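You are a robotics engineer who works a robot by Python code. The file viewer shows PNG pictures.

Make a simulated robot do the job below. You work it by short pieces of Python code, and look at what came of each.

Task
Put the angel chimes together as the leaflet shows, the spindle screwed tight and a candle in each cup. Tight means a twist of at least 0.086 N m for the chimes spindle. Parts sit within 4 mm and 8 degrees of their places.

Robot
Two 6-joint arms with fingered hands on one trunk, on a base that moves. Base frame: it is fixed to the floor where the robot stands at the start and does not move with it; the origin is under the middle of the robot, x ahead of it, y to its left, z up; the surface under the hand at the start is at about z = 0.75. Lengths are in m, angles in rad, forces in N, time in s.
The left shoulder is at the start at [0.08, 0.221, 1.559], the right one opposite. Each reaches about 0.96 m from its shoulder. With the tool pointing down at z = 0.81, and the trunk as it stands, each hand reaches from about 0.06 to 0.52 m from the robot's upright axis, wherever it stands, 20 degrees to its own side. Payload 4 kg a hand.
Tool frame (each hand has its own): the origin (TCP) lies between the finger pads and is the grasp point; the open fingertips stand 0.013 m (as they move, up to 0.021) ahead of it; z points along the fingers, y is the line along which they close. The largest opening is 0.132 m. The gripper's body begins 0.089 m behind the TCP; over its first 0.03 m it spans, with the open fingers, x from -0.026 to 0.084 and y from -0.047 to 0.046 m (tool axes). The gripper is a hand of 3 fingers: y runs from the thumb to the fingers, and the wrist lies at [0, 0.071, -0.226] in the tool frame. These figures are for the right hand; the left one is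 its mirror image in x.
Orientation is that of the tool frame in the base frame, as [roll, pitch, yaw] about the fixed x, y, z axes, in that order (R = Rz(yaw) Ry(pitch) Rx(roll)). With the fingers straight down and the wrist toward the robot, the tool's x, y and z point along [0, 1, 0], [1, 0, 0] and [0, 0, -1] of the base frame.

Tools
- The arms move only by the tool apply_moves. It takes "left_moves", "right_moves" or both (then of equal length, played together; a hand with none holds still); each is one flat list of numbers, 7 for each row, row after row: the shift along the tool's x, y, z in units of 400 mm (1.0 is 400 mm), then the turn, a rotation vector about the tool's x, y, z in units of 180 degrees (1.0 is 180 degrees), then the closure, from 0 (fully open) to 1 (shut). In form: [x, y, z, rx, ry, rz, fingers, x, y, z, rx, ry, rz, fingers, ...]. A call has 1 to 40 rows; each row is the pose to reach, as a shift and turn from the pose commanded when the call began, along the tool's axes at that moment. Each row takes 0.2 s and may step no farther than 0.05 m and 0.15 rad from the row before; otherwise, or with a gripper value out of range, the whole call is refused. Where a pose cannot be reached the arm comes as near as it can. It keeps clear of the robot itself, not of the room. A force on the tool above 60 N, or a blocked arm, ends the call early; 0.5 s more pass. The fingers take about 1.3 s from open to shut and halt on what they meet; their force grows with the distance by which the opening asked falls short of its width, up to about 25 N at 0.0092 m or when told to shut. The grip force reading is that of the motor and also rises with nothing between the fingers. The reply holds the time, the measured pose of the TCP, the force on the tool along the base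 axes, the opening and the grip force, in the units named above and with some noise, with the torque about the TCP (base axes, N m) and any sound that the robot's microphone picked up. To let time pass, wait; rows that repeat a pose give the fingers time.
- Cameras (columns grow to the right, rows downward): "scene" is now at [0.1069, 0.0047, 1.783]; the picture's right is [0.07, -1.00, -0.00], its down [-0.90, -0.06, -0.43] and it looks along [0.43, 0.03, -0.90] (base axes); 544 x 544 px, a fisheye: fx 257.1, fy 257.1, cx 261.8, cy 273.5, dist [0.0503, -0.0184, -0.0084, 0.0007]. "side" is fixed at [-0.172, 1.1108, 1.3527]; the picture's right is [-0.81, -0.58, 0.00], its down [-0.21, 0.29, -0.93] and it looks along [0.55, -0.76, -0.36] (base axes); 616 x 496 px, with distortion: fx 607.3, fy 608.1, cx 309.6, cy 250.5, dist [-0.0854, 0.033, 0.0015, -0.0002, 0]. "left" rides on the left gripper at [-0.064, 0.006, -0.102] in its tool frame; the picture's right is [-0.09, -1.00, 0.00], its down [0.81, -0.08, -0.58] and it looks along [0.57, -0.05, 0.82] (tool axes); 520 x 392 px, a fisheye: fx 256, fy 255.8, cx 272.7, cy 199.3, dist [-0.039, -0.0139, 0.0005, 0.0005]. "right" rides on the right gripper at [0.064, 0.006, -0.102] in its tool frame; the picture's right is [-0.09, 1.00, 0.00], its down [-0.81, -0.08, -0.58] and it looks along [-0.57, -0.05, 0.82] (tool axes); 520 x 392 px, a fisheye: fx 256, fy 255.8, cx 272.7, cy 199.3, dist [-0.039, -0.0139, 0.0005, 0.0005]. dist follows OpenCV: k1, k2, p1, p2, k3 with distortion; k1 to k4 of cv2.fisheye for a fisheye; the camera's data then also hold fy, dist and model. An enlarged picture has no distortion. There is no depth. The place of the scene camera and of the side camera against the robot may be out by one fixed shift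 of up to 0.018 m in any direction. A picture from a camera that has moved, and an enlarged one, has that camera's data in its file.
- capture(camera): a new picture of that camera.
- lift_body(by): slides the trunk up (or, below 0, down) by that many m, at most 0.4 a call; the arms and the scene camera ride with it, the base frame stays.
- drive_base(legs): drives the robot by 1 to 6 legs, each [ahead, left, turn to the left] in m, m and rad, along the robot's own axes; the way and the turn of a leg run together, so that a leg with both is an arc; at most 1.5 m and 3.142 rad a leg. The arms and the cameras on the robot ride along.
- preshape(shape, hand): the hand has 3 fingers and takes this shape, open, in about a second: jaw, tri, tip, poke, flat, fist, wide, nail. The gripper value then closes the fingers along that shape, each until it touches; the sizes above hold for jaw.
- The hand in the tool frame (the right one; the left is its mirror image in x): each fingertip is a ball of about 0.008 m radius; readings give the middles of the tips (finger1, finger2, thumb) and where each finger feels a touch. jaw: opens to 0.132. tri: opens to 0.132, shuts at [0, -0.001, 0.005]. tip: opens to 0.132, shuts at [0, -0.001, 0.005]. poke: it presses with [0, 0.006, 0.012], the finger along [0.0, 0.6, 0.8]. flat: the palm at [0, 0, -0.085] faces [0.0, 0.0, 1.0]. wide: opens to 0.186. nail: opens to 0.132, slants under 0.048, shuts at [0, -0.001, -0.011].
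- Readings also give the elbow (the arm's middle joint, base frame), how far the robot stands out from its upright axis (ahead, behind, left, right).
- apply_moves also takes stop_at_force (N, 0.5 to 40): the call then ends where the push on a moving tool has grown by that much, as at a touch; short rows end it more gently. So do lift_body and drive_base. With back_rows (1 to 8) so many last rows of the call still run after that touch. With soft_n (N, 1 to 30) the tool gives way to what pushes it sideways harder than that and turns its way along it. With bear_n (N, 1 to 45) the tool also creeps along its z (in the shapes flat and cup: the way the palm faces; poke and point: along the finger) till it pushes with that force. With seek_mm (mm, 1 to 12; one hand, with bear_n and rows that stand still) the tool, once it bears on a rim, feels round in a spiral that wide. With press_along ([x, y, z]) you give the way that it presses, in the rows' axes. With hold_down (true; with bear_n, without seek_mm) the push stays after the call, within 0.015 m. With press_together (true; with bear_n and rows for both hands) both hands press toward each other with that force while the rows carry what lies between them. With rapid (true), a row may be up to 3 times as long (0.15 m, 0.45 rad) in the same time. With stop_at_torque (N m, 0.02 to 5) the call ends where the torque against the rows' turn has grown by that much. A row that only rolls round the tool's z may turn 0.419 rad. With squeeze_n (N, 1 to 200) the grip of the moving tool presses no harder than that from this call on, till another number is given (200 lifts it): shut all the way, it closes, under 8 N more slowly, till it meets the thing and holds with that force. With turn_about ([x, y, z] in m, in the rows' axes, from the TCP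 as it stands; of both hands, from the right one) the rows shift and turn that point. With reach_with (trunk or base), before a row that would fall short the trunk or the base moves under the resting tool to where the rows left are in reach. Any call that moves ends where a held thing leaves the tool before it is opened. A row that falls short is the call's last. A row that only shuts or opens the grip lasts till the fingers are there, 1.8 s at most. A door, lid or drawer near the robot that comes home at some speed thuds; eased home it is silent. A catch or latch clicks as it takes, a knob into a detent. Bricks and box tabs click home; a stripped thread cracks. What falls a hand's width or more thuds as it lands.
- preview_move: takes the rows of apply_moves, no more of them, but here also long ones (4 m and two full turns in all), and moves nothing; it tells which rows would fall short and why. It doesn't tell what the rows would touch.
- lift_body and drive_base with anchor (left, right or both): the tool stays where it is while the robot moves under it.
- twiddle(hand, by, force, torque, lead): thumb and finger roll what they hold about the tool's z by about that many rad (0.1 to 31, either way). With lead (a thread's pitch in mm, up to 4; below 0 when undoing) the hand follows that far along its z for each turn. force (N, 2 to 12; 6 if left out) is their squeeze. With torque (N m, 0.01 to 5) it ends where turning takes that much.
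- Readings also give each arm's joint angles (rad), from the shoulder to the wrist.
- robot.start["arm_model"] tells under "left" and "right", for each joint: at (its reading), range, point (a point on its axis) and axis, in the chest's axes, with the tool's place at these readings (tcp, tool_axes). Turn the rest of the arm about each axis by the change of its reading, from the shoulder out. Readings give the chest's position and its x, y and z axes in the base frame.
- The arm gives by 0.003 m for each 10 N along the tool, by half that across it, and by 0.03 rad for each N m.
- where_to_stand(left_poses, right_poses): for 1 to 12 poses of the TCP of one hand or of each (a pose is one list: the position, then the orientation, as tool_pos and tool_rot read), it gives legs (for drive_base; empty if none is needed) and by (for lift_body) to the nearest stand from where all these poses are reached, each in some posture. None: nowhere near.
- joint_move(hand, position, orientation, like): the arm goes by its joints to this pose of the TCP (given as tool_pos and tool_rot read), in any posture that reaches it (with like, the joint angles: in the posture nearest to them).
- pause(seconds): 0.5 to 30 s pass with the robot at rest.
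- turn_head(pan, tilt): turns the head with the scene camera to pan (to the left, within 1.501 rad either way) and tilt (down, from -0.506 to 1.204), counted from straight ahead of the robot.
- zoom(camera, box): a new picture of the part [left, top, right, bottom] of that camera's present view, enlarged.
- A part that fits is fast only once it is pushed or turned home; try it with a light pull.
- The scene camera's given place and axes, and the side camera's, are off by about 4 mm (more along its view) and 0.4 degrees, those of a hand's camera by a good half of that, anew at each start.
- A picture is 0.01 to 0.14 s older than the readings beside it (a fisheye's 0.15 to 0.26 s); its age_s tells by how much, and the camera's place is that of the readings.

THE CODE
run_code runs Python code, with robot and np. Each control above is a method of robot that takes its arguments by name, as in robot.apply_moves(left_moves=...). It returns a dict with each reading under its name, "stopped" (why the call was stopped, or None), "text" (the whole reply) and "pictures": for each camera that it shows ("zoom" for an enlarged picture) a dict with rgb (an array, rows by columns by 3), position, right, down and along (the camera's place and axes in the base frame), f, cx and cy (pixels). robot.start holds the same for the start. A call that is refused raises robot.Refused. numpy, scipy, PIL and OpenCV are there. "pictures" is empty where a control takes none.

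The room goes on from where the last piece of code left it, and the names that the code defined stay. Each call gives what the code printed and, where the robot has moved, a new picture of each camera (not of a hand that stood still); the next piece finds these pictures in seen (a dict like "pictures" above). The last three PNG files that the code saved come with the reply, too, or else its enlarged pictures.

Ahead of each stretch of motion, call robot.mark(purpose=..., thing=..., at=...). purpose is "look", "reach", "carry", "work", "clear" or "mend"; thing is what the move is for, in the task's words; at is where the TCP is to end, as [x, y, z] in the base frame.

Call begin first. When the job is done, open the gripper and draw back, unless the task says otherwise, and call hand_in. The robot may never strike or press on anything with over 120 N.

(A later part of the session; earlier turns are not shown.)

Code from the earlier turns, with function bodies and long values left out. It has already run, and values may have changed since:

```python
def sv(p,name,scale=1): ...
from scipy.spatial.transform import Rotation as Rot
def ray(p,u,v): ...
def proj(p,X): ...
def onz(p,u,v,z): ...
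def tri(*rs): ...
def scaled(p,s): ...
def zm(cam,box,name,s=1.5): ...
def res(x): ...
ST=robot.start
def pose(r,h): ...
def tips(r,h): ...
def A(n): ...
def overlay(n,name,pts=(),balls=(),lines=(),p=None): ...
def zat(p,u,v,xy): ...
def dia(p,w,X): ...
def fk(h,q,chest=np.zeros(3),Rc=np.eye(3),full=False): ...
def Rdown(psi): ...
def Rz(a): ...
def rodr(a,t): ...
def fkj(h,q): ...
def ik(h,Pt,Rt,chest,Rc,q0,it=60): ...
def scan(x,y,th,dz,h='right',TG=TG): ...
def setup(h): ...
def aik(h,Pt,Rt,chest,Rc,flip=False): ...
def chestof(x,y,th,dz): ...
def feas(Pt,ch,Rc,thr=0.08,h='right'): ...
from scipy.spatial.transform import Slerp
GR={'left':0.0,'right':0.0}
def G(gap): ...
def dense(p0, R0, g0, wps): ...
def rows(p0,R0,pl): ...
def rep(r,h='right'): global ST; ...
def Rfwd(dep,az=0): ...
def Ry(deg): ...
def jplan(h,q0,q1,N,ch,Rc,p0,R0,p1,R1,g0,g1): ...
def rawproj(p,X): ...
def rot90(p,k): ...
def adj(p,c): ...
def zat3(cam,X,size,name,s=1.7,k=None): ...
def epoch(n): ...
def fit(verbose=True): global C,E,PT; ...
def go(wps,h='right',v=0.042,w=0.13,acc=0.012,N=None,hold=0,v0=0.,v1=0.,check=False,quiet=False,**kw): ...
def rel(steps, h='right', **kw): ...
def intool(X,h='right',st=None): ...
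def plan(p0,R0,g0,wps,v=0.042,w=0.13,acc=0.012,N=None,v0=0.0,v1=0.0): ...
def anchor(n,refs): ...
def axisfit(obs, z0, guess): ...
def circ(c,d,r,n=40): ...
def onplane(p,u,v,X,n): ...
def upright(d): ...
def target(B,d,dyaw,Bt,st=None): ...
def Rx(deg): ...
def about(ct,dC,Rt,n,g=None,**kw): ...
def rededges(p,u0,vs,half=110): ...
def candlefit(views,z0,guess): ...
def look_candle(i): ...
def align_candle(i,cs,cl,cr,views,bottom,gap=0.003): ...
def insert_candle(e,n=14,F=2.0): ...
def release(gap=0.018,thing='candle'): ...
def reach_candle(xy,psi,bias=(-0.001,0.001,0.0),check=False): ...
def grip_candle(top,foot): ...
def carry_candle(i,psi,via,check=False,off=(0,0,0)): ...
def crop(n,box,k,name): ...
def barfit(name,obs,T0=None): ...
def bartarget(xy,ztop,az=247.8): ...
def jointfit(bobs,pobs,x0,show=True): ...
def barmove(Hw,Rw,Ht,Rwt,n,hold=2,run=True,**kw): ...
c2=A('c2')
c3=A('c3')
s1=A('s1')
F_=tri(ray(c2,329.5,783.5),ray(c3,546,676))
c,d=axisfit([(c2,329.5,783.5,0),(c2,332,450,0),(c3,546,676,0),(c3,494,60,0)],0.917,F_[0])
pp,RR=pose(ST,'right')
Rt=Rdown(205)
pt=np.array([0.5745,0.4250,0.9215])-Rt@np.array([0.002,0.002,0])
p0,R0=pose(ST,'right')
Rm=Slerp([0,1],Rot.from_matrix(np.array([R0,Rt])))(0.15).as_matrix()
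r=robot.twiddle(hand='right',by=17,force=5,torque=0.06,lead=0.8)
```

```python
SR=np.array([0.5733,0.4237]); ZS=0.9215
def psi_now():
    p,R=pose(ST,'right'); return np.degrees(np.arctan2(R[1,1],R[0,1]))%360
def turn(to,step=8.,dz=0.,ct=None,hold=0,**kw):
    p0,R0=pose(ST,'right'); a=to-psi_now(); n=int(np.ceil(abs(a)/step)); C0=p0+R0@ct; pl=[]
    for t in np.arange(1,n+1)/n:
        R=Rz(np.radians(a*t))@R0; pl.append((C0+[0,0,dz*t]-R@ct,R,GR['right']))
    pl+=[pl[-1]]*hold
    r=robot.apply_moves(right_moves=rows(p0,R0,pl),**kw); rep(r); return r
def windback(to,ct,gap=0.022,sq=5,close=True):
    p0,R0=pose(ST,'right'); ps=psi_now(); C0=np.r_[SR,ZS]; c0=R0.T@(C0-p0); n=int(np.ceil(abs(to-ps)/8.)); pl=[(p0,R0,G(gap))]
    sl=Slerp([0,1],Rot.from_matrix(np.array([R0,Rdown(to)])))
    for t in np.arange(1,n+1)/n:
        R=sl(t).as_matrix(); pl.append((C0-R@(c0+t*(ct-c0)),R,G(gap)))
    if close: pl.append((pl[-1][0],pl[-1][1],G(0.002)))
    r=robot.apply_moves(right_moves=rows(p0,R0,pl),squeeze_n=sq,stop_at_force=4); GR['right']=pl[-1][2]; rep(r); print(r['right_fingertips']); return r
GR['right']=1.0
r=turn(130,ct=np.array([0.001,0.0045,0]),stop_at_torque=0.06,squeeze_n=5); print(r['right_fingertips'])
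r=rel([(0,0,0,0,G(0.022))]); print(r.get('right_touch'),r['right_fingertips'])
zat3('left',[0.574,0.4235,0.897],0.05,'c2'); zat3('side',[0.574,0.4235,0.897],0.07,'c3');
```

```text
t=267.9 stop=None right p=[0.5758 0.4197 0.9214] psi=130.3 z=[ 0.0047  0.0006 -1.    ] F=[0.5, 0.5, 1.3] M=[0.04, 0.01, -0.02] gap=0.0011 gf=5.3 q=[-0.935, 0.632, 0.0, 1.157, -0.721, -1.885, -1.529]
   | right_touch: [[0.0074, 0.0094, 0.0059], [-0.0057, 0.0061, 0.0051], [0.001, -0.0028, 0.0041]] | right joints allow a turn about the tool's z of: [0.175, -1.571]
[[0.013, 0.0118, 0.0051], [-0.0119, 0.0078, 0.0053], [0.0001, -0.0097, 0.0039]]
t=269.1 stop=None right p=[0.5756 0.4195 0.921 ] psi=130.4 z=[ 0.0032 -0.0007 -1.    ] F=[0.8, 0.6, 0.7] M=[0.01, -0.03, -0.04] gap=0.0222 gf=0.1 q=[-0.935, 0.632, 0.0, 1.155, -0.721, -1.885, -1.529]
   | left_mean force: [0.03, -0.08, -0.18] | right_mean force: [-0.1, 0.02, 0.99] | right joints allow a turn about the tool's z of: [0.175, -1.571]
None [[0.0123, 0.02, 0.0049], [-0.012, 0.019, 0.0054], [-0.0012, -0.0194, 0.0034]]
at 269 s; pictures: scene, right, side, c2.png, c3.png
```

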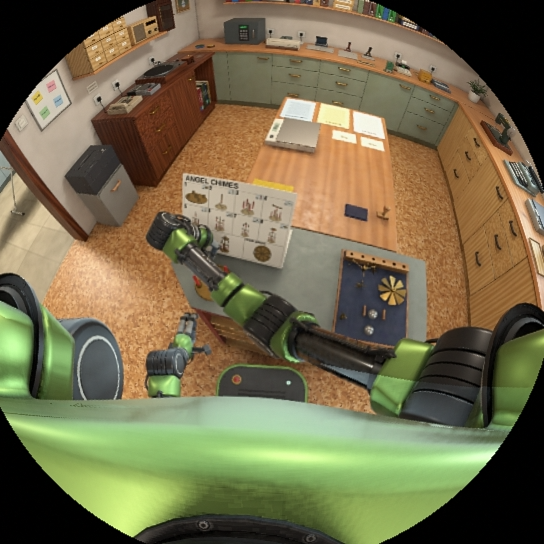

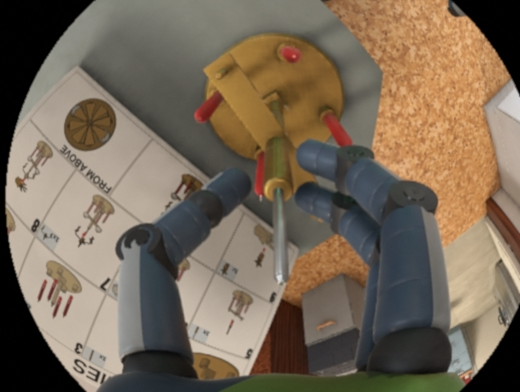

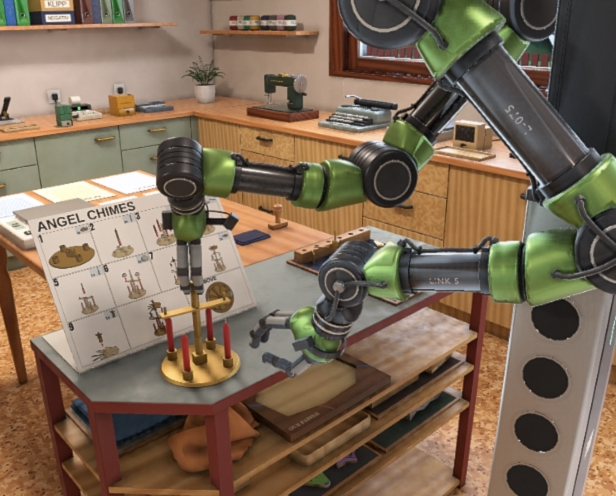

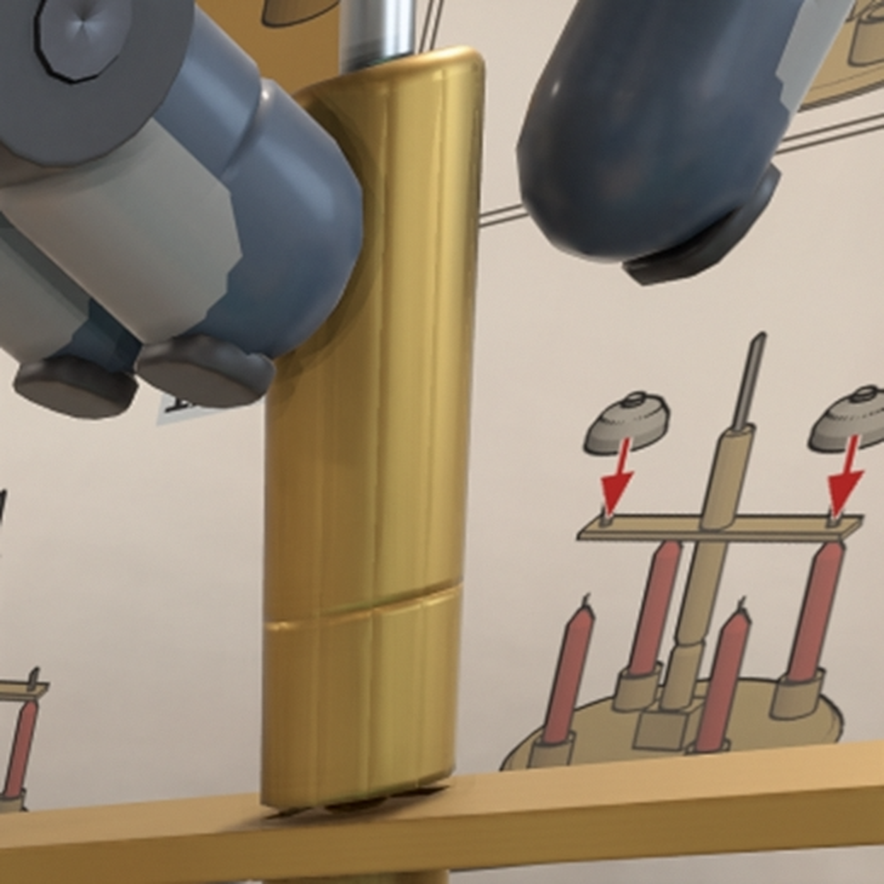

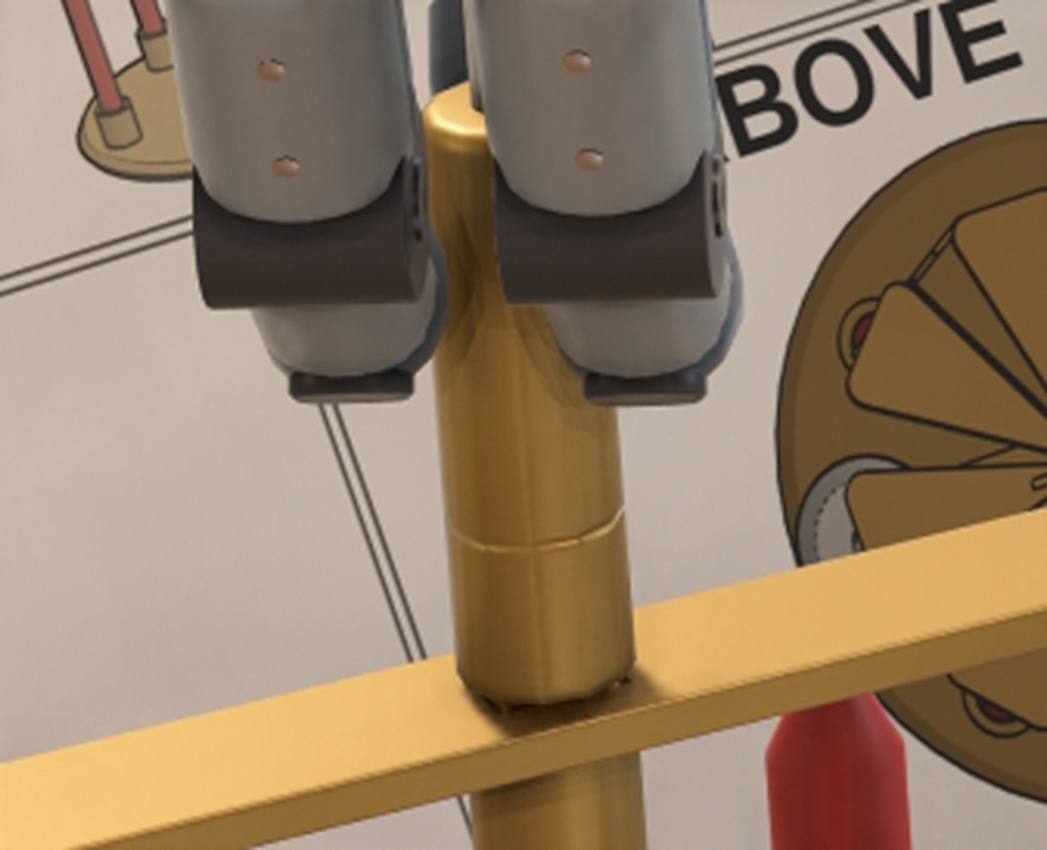

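```python
def windback(to,ct,gap=0.022,sq=5,close=True):
    p0,R0=pose(ST,'right'); ps=psi_now(); C0=np.r_[SR,ZS]; c0=R0.T@(C0-p0); n=int(np.ceil(abs(to-ps)/8.)); pl=[] if abs(GR['right']-G(gap))<1e-6 else [(p0,R0,G(gap))]
    sl=Slerp([0,1],Rot.from_matrix(np.array([R0,Rdown(to)])))
    for t in np.arange(1,n+1)/n:
        R=sl(t).as_matrix(); pl.append((C0-R@(c0+t*(ct-c0)),R,G(gap)))
    if close: pl.append((pl[-1][0],pl[-1][1],G(0.002)))
    r=robot.apply_moves(right_moves=rows(p0,R0,pl),squeeze_n=sq); GR['right']=pl[-1][2]; rep(r); print(r['right_fingertips']); return r
ctS=np.array([0.0035,0.0015,0]); ZS=0.921
for k in range(4):
    r=windback(207,ctS)
    tt=r.get('right_touch')
    if r['stopped'] or tt is None or tt[2] is None: break
    r=turn(128,ct=ctS,dz=-0.0002,stop_at_torque=0.06)
    if r['stopped']: break
zat3('left',[0.574,0.4235,0.897],0.05,'c2'); zat3('side',[0.574,0.4235,0.897],0.07,'c3');
```

```text
t=272.7 stop=None right p=[0.5737 0.4293 0.9225] psi=-153.2 z=[ 0.0023 -0.0033 -1.    ] F=[-0.4, 1.0, 0.1] M=[0.02, -0.01, -0.02] gap=0.0067 gf=4.5 q=[-0.88, 0.421, 0.0, 1.506, -0.279, -1.281, -2.733]
   | right_touch: [[0.0083, 0.0069, 0.0055], -, [0.0033, -0.0047, 0.0042]] | right joints allow a turn about the tool's z of: [1.571, -0.175]
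[[0.012, 0.0146, 0.0053], [-0.012, 0.0062, 0.0052], [-0.0005, -0.0132, 0.0041]]
t=275.3 stop=None right p=[0.5804 0.4263 0.9208] psi=128.1 z=[ 0.0004  0.0011 -1.    ] F=[-0.1, 0.4, -0.9] M=[0.01, 0.0, 0.04] gap=0.0066 gf=5.5 q=[-0.935, 0.66, 0.0, 1.108, -0.71, -1.897, -1.484]
   | right_touch: [[0.0087, 0.0079, 0.0049], -, [0.0031, -0.004, 0.003]] | right joints allow a turn about the tool's z of: [0.175, -1.571]
t=279.9 stop=None right p=[0.5708 0.4271 0.9214] psi=-153.4 z=[-0.0068 -0.0056 -1.    ] F=[0.0, 0.4, -0.3] M=[-0.02, -0.01, -0.03] gap=0.0052 gf=4.9 q=[-0.881, 0.417, 0.0, 1.515, -0.274, -1.295, -2.735]
   | right_touch: [[0.0089, 0.0055, 0.0056], -, [0.0028, -0.0061, 0.0041]] | right joints allow a turn about the tool's z of: [1.571, -0.175]
[[0.012, 0.0114, 0.0055], [-0.0126, 0.0059, 0.0035], [-0.0001, -0.0131, 0.0036]]
t=282.4 stop=None right p=[0.5746 0.425  0.922 ] psi=128.1 z=[-0.0014  0.0098 -1.    ] F=[0.2, -0.5, 2.5] M=[-0.02, -0.03, -0.01] gap=0.0048 gf=5.1 q=[-0.937, 0.642, 0.0, 1.14, -0.707, -1.904, -1.491]
   | right_touch: [[0.0091, 0.0067, 0.0066], -, [0.0035, -0.0064, 0.0043]] | right joints allow a turn about the tool's z of: [0.175, -1.571]
t=287.3 stop=None right p=[0.5722 0.4275 0.9221] psi=-153.4 z=[-0.0054 -0.0016 -1.    ] F=[-0.4, 0.9, -0.6] M=[-0.01, 0.02, 0.02] gap=0.0053 gf=4.9 q=[-0.878, 0.415, 0.0, 1.513, -0.274, -1.29, -2.735]
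   | right_touch: [[0.0081, 0.0088, 0.0049], -, [0.0022, -0.0042, 0.0036]] | right joints allow a turn about the tool's z of: [1.571, -0.175]
[[0.0124, 0.0141, 0.005], [-0.0121, 0.0056, 0.0042], [0.0, -0.0111, 0.0041]]
t=289.8 stop=None right p=[0.5778 0.4229 0.9219] psi=128.4 z=[ 0.0003  0.0061 -1.    ] F=[0.3, -0.5, 0.9] M=[0.01, 0.02, -0.01] gap=0.0061 gf=4.7 q=[-0.934, 0.646, 0.0, 1.131, -0.71, -1.897, -1.494]
   | right_touch: [[0.0093, 0.0078, 0.0052], -, [0.003, -0.0047, 0.0039]] | right joints allow a turn about the tool's z of: [0.175, -1.571]
t=294.5 stop=None right p=[0.5735 0.4279 0.9192] psi=-152.9 z=[ 0.0064 -0.0024 -1.    ] F=[-1.0, 0.1, 0.4] M=[0.01, 0.01, -0.04] gap=0.0063 gf=5.2 q=[-0.881, 0.414, 0.0, 1.51, -0.278, -1.276, -2.738]
   | right_touch: [[0.0091, 0.0072, 0.004], -, [0.0036, -0.0052, 0.0038]] | right joints allow a turn about the tool's z of: [1.571, -0.175]
[[0.0117, 0.0133, 0.0049], [-0.0123, 0.0056, 0.0051], [-0.0002, -0.0118, 0.0039]]
t=297.2 stop=None right p=[0.5767 0.4244 0.9201] psi=127.7 z=[-0.0077 -0.008  -0.9999] F=[0.6, 0.1, 0.3] M=[0.02, 0.03, 0.02] gap=0.0041 gf=5.4 q=[-0.937, 0.658, 0.0, 1.105, -0.71, -1.906, -1.484]
   | right_touch: [[0.0088, 0.0076, 0.0044], -, [0.0032, -0.0039, 0.0043]] | right joints allow a turn about the tool's z of: [0.175, -1.571]
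at 297 s; pictures: scene, right, side, c2.png, c3.png
```

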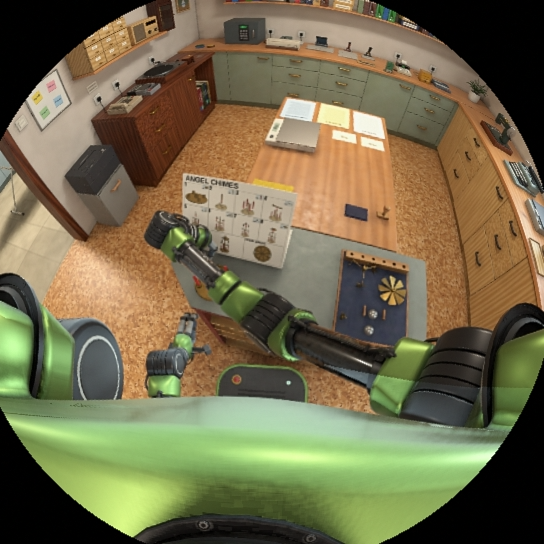

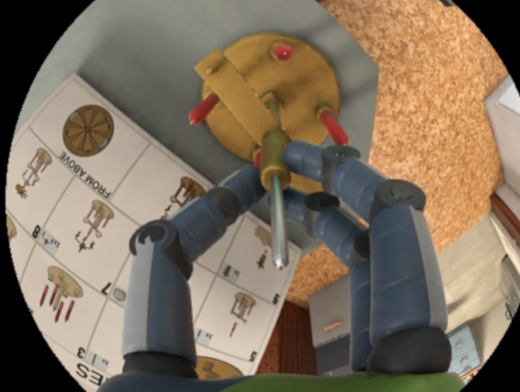

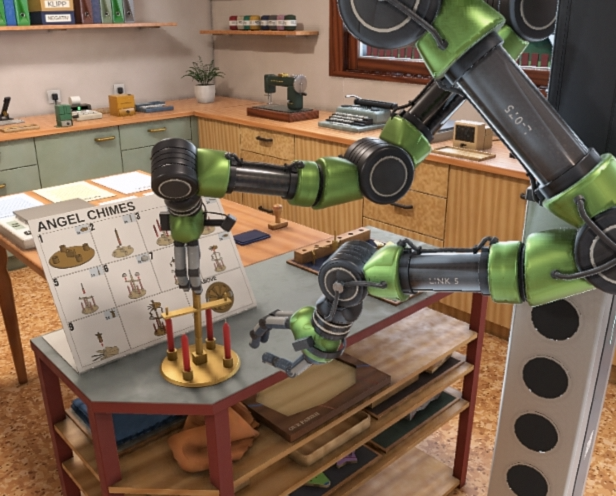

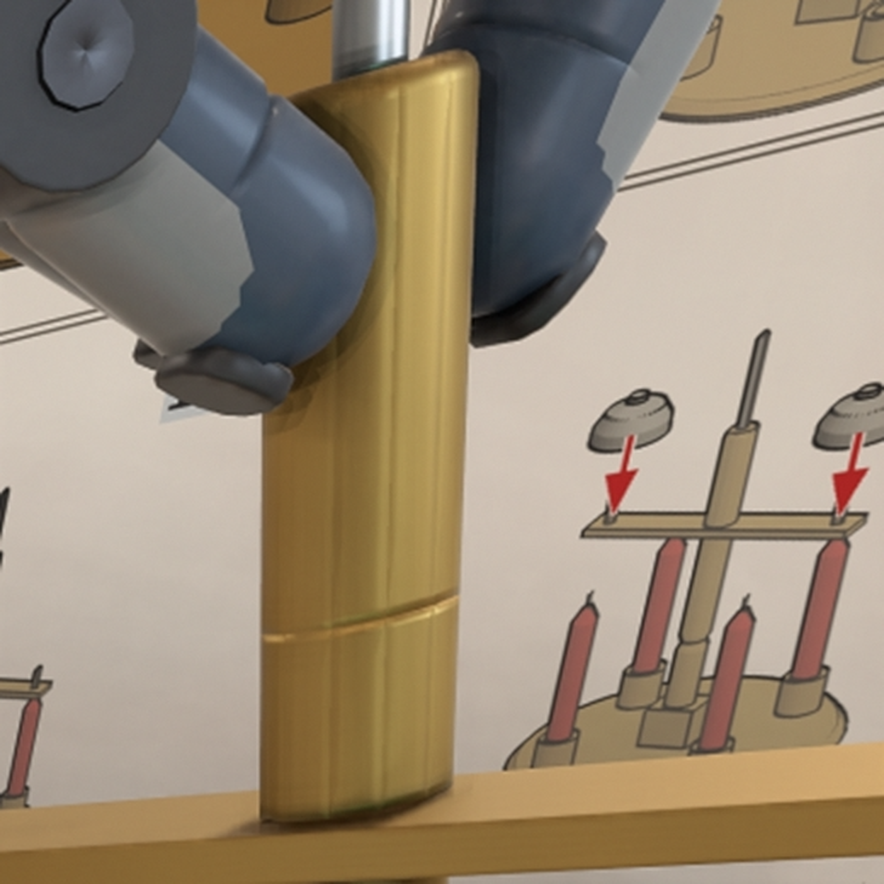

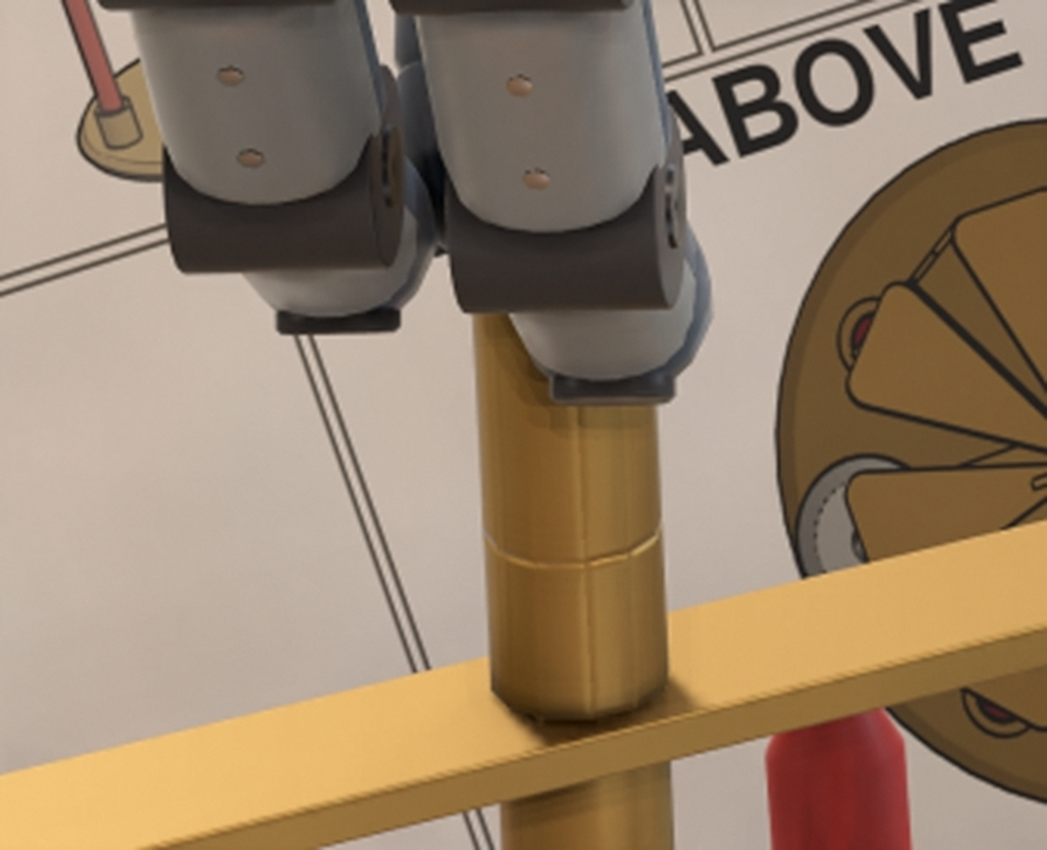

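```python
ctS=np.array([0.0042,0.001,0]); ZS=0.9205
r=windback(207,ctS,sq=10)
r=turn(128,step=5,ct=ctS,stop_at_torque=0.07)
zat3('left',[0.574,0.4235,0.897],0.05,'c2'); zat3('side',[0.574,0.4235,0.897],0.07,'c3'); zat3('side',[0.574,0.4235,0.83],0.2,'d2');
```

```text
t=301.9 stop=None right p=[0.572  0.4299 0.9198] psi=-152.9 z=[ 0.0005  0.0003 -1.    ] F=[0.0, 0.0, 0.0] M=[-0.01, 0.0, -0.02] gap=0.0064 gf=3.9 q=[-0.881, 0.414, 0.0, 1.51, -0.274, -1.278, -2.735]
   | right_touch: [[0.0089, 0.0063, 0.006], -, [0.0048, -0.0085, 0.0037]] | right joints allow a turn about the tool's z of: [1.571, -0.175]
[[0.0124, 0.0129, 0.0057], [-0.0123, 0.0068, 0.0049], [0.0005, -0.0153, 0.0048]]
t=305.6 stop=None right p=[0.5755 0.426  0.9192] psi=128.3 z=[ 0.0008  0.0039 -1.    ] F=[0.8, -0.2, 0.7] M=[0.01, 0.01, 0.01] gap=0.0054 gf=10.3 q=[-0.939, 0.653, 0.0, 1.114, -0.707, -1.895, -1.478]
   | right_touch: [[0.0099, 0.0068, 0.0045], -, [0.0039, -0.0048, 0.003]] | right joints allow a turn about the tool's z of: [0.175, -1.571]
at 306 s; pictures: scene, right, side, c2.png, c3.png, d2.png
```

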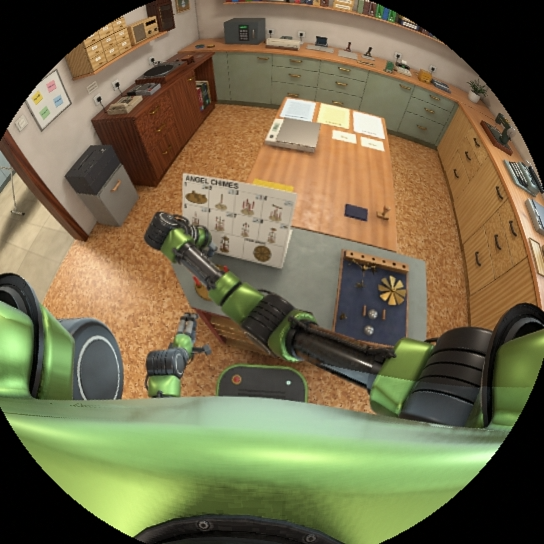

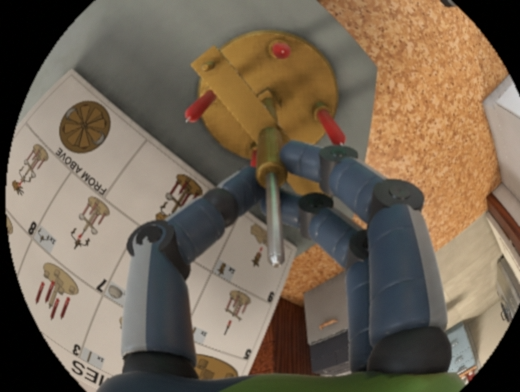

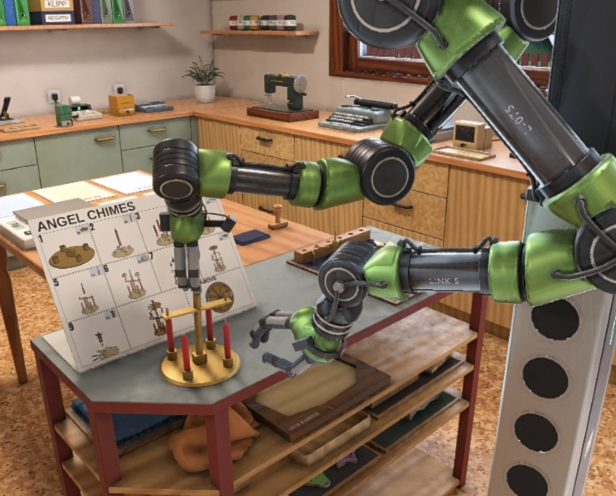

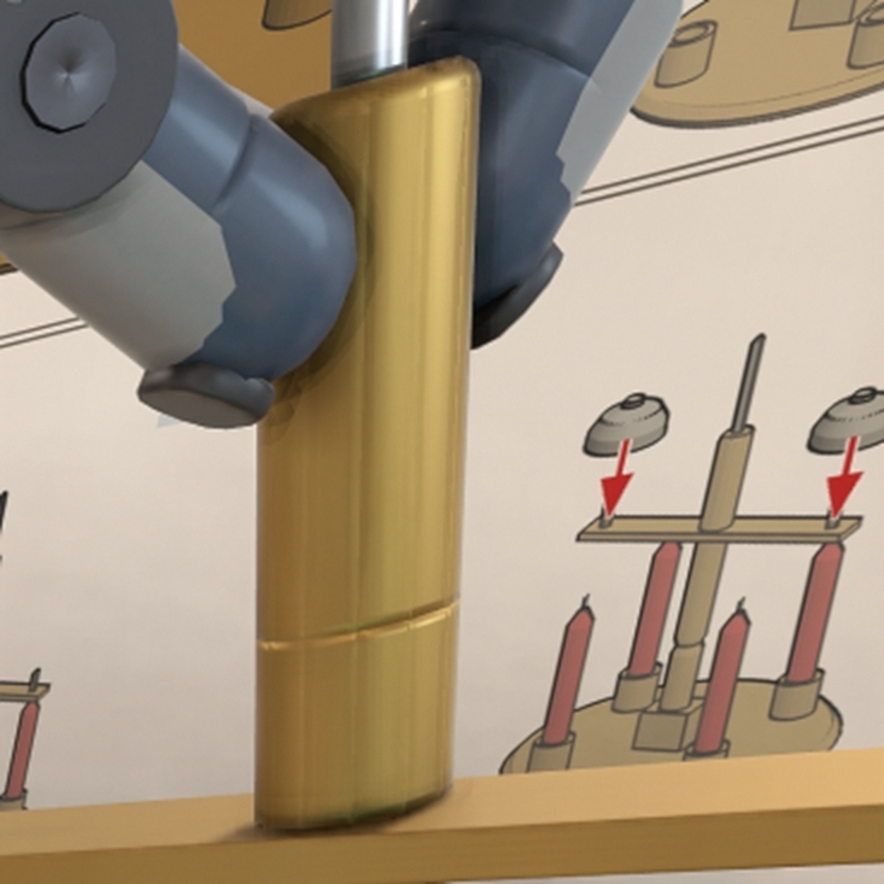

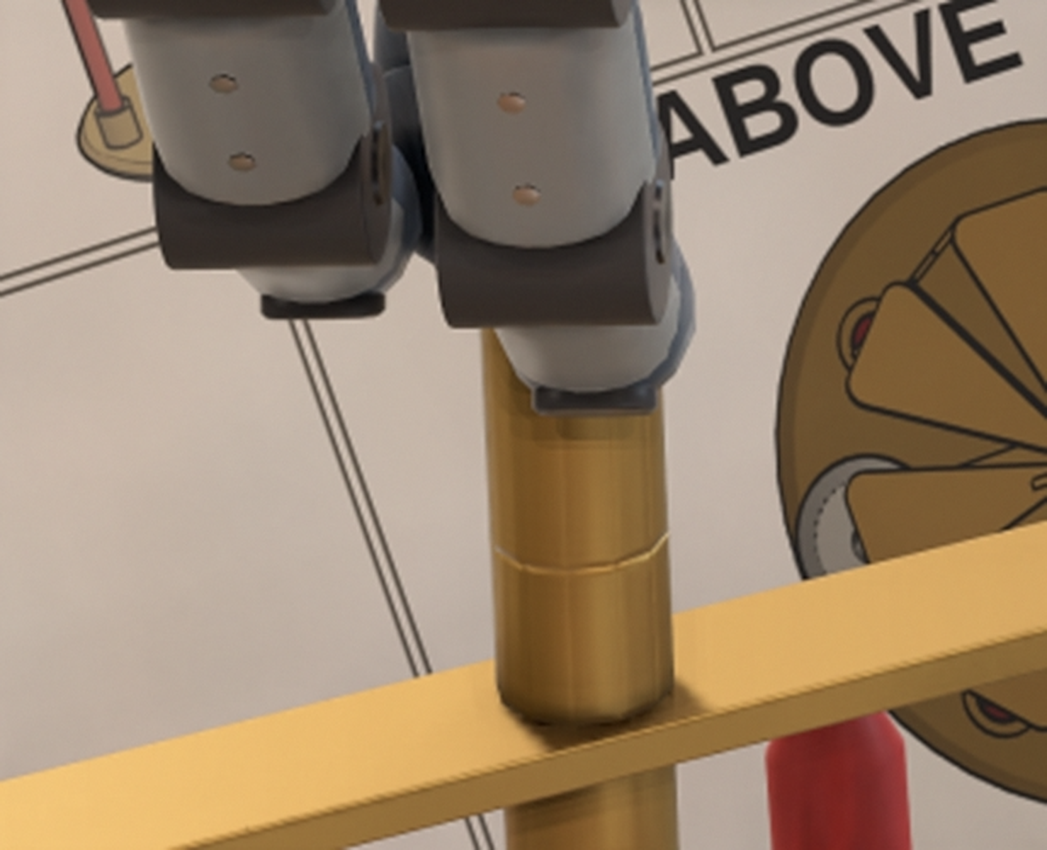

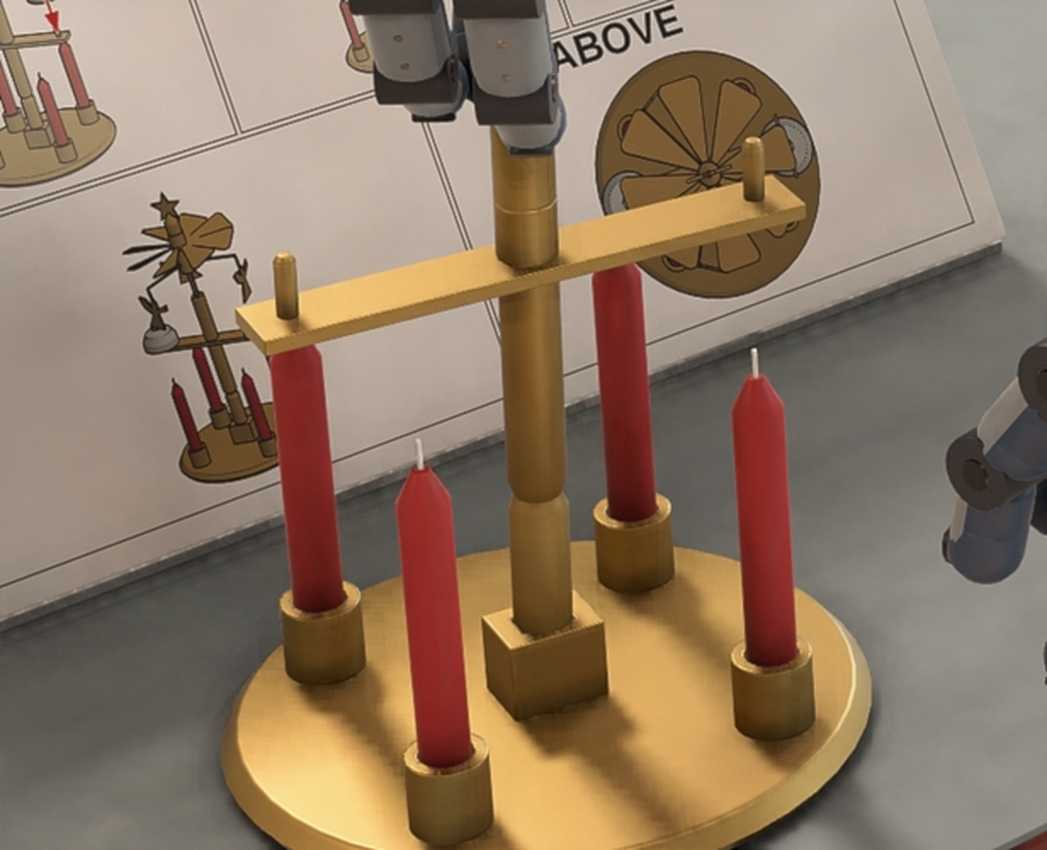

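```python
ctS=np.array([0.0028,0.0015,0]); ZS=0.9205
r=windback(207,ctS,sq=10)
r=turn(128,step=4,ct=np.array([0.0045,0.001,0]),stop_at_torque=0.08)
zat3('left',[0.574,0.4235,0.897],0.05,'c2'); zat3('side',[0.574,0.4235,0.897],0.07,'c3'); zat3('side',[0.574,0.4235,0.83],0.2,'d2');
```

```text
t=310.2 stop=None right p=[0.5744 0.4275 0.9222] psi=-153.3 z=[ 0.0013 -0.0038 -1.    ] F=[0.8, 0.0, 0.3] M=[-0.06, 0.0, -0.01] gap=0.0026 gf=10.0 q=[-0.876, 0.419, 0.0, 1.506, -0.276, -1.281, -2.738]
   | right_touch: [[0.0065, 0.008, 0.0061], -, [0.002, -0.0041, 0.0043]] | right joints allow a turn about the tool's z of: [1.571, -0.175]
[[0.0111, 0.0134, 0.0065], [-0.0115, 0.0058, 0.0038], [-0.0002, -0.0108, 0.0044]]
t=314.8 stop=None right p=[0.5805 0.4258 0.9204] psi=128.2 z=[-0.0076 -0.0001 -1.    ] F=[-0.4, 0.0, -0.9] M=[0.0, 0.02, 0.02] gap=0.0016 gf=10.6 q=[-0.932, 0.66, 0.0, 1.107, -0.707, -1.897, -1.491]
   | right_touch: [[0.0077, 0.009, 0.0066], [-0.0054, 0.0036, 0.0028], [0.002, -0.0027, 0.0045]] | right joints allow a turn about the tool's z of: [0.175, -1.571]
at 315 s; pictures: scene, right, side, c2.png, c3.png, d2.png
```

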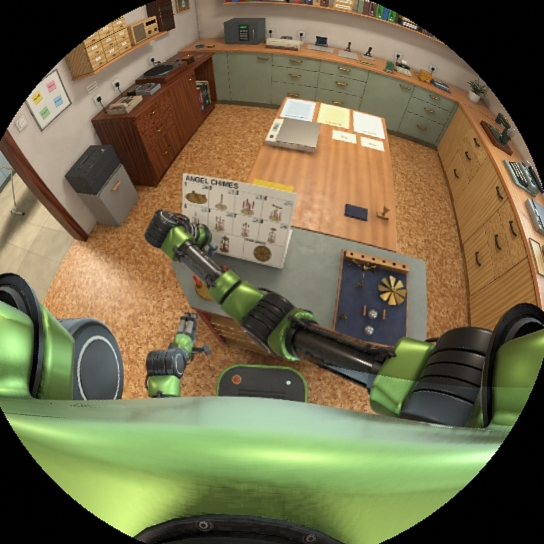

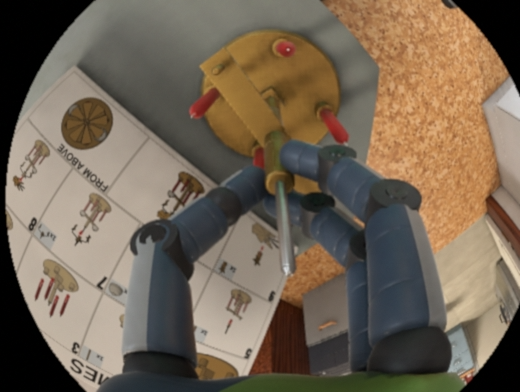

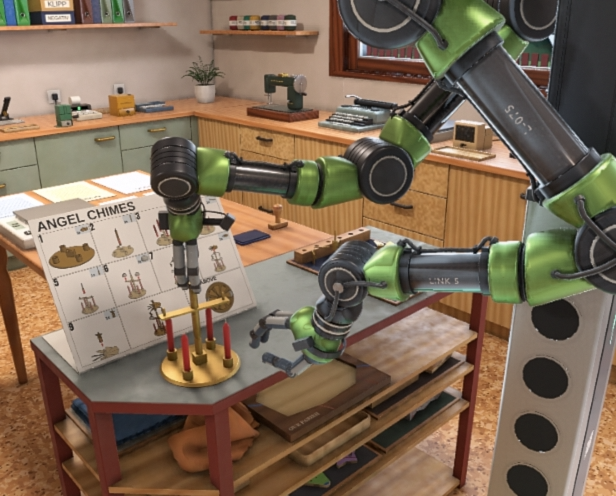

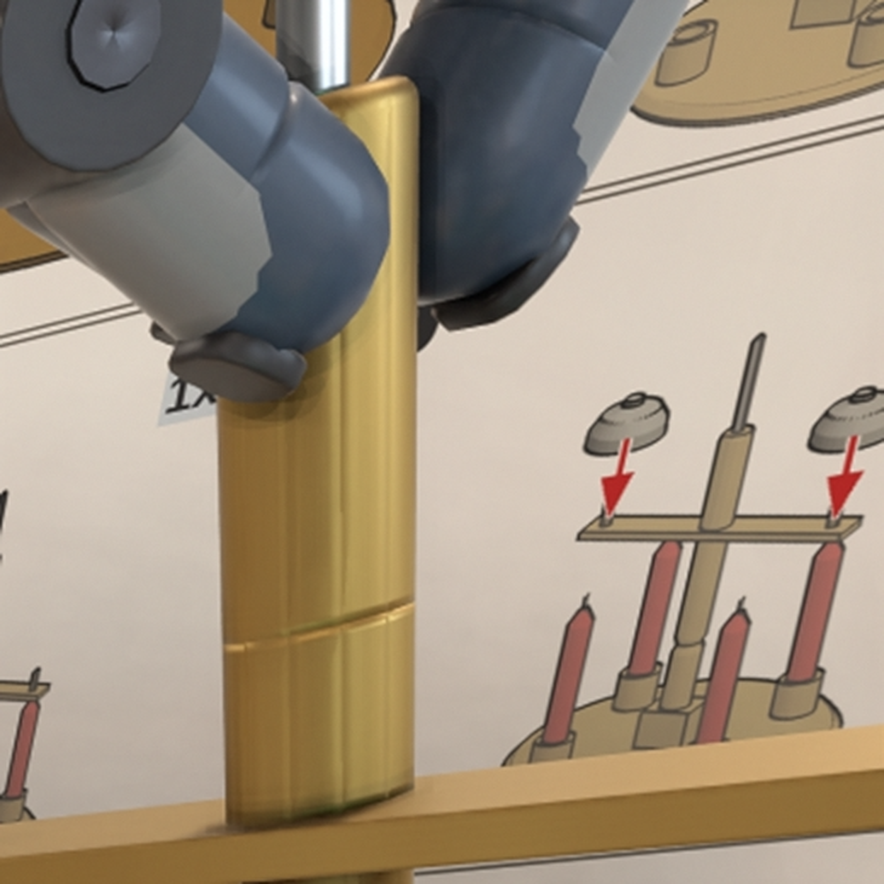

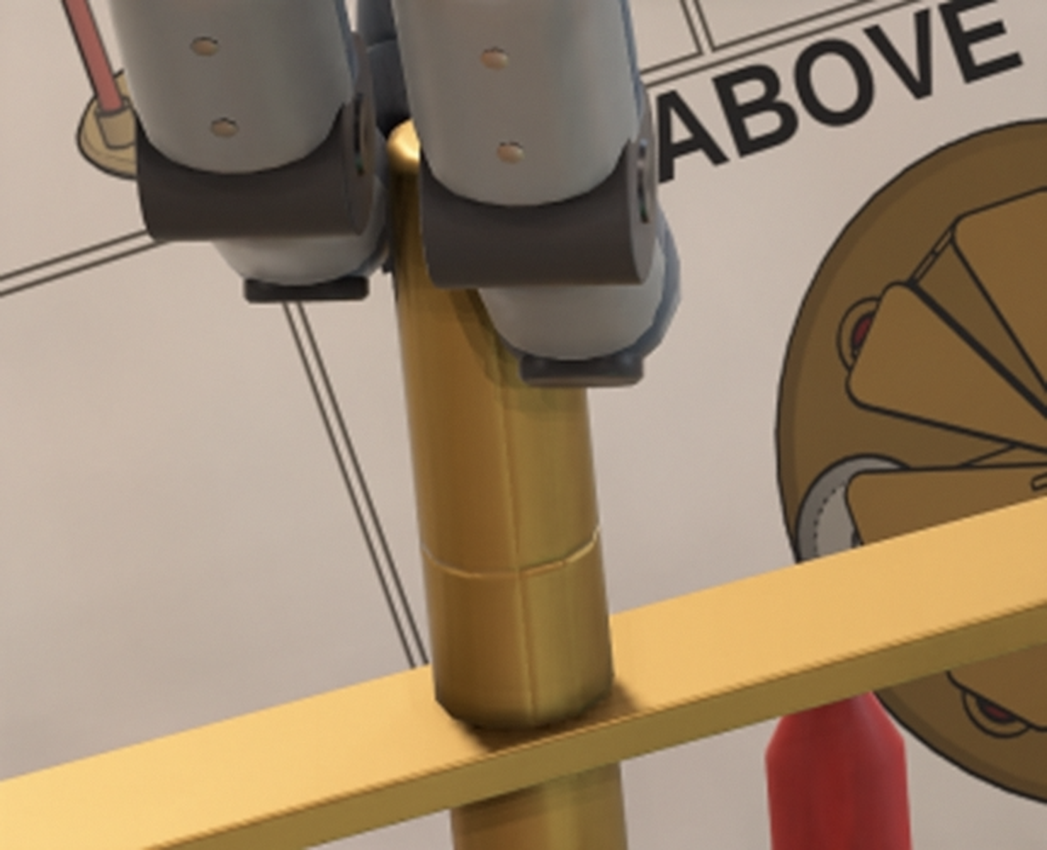

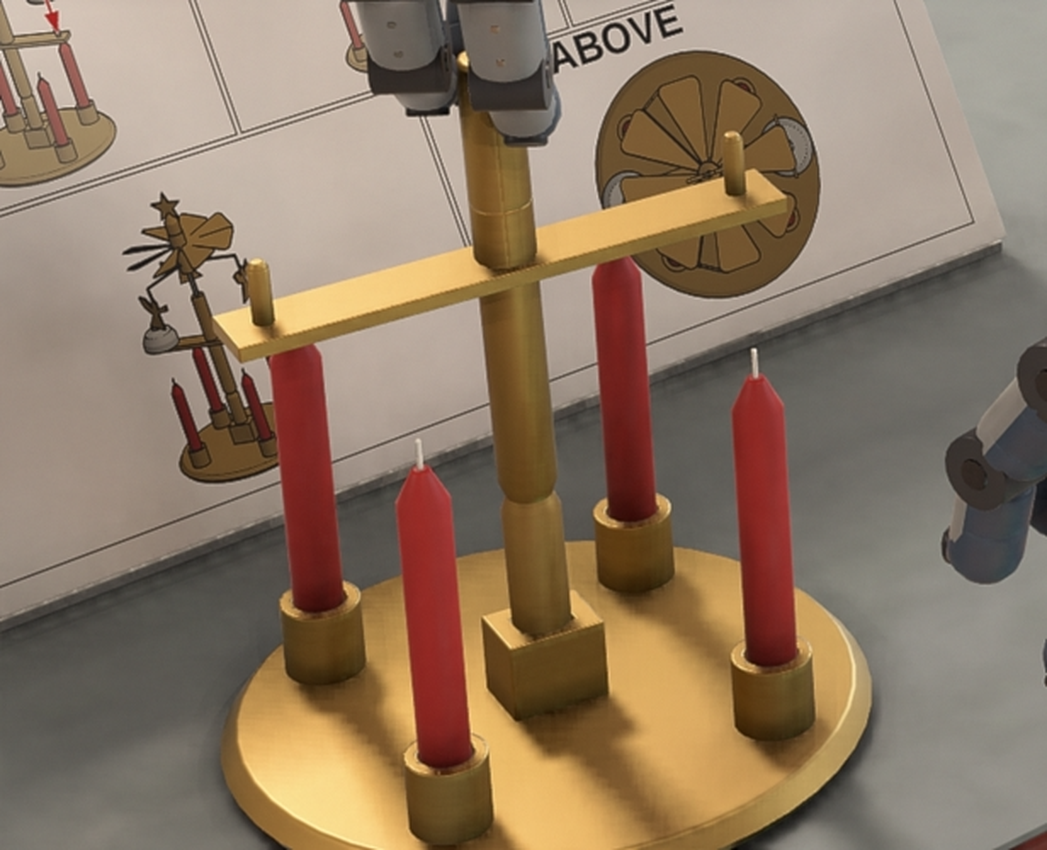

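```python
print(ST['right_fingertips'])
r=rel([(0,0,0,0,G(0.022))]); tt=r.get('right_touch'); print(tt)
if tt is None:
    ctS=np.array([0.0035,0.0015,0])
    r=windback(207,ctS,sq=10)
    tt=r['right_touch']; cc=(np.array(tt[0])+np.array(tt[2]))/2; cc[2]=0; print('centre',cc)
    r=turn(128,step=4,ct=cc,stop_at_torque=0.08)
zat3('left',[0.574,0.4235,0.897],0.05,'c2'); zat3('side',[0.574,0.4235,0.897],0.07,'c3'); zat3('side',[0.574,0.4235,0.83],0.2,'d2');
```

```text
[[0.0124, 0.0117, 0.0068], [-0.0115, 0.0016, 0.0026], [0.0, -0.0098, 0.0045]]
t=316.1 stop=None right p=[0.5806 0.4258 0.9206] psi=128.2 z=[-0.0063 -0.0017 -1.    ] F=[-0.5, 0.6, -0.3] M=[0.01, 0.0, -0.03] gap=0.0228 gf=0.1 q=[-0.932, 0.661, 0.0, 1.107, -0.707, -1.897, -1.491]
   | left_mean force: [0.15, -0.08, 0.16] | right_mean force: [0.16, -0.07, -0.34] | right joints allow a turn about the tool's z of: [0.175, -1.571]
None
t=319.9 stop=None right p=[0.5732 0.427  0.9214] psi=-153.3 z=[ 0.0019 -0.0002 -1.    ] F=[0.2, -0.2, 0.0] M=[0.01, 0.0, -0.01] gap=0.0079 gf=9.9 q=[-0.88, 0.41, 0.0, 1.517, -0.276, -1.283, -2.735]
   | right_touch: [[0.0084, 0.0067, 0.0049], -, [0.0025, -0.005, 0.0038]] | right joints allow a turn about the tool's z of: [1.571, -0.175]
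[[0.0123, 0.0121, 0.0048], [-0.0119, 0.0053, 0.0046], [-0.0001, -0.0133, 0.0032]]
centre [0.0054 0.0009 0.    ]
t=325.1 stop=None right p=[0.5795 0.4246 0.9202] psi=128.0 z=[-0.002  -0.0023 -1.    ] F=[0.7, 0.7, -0.9] M=[0.04, 0.0, 0.0] gap=0.0061 gf=9.3 q=[-0.934, 0.658, 0.0, 1.108, -0.71, -1.899, -1.489]
   | right_touch: [[0.0079, 0.007, 0.005], -, [0.0022, -0.0049, 0.0027]] | right joints allow a turn about the tool's z of: [0.175, -1.571]
at 325 s; pictures: scene, right, side, c2.png, c3.png, d2.png
```

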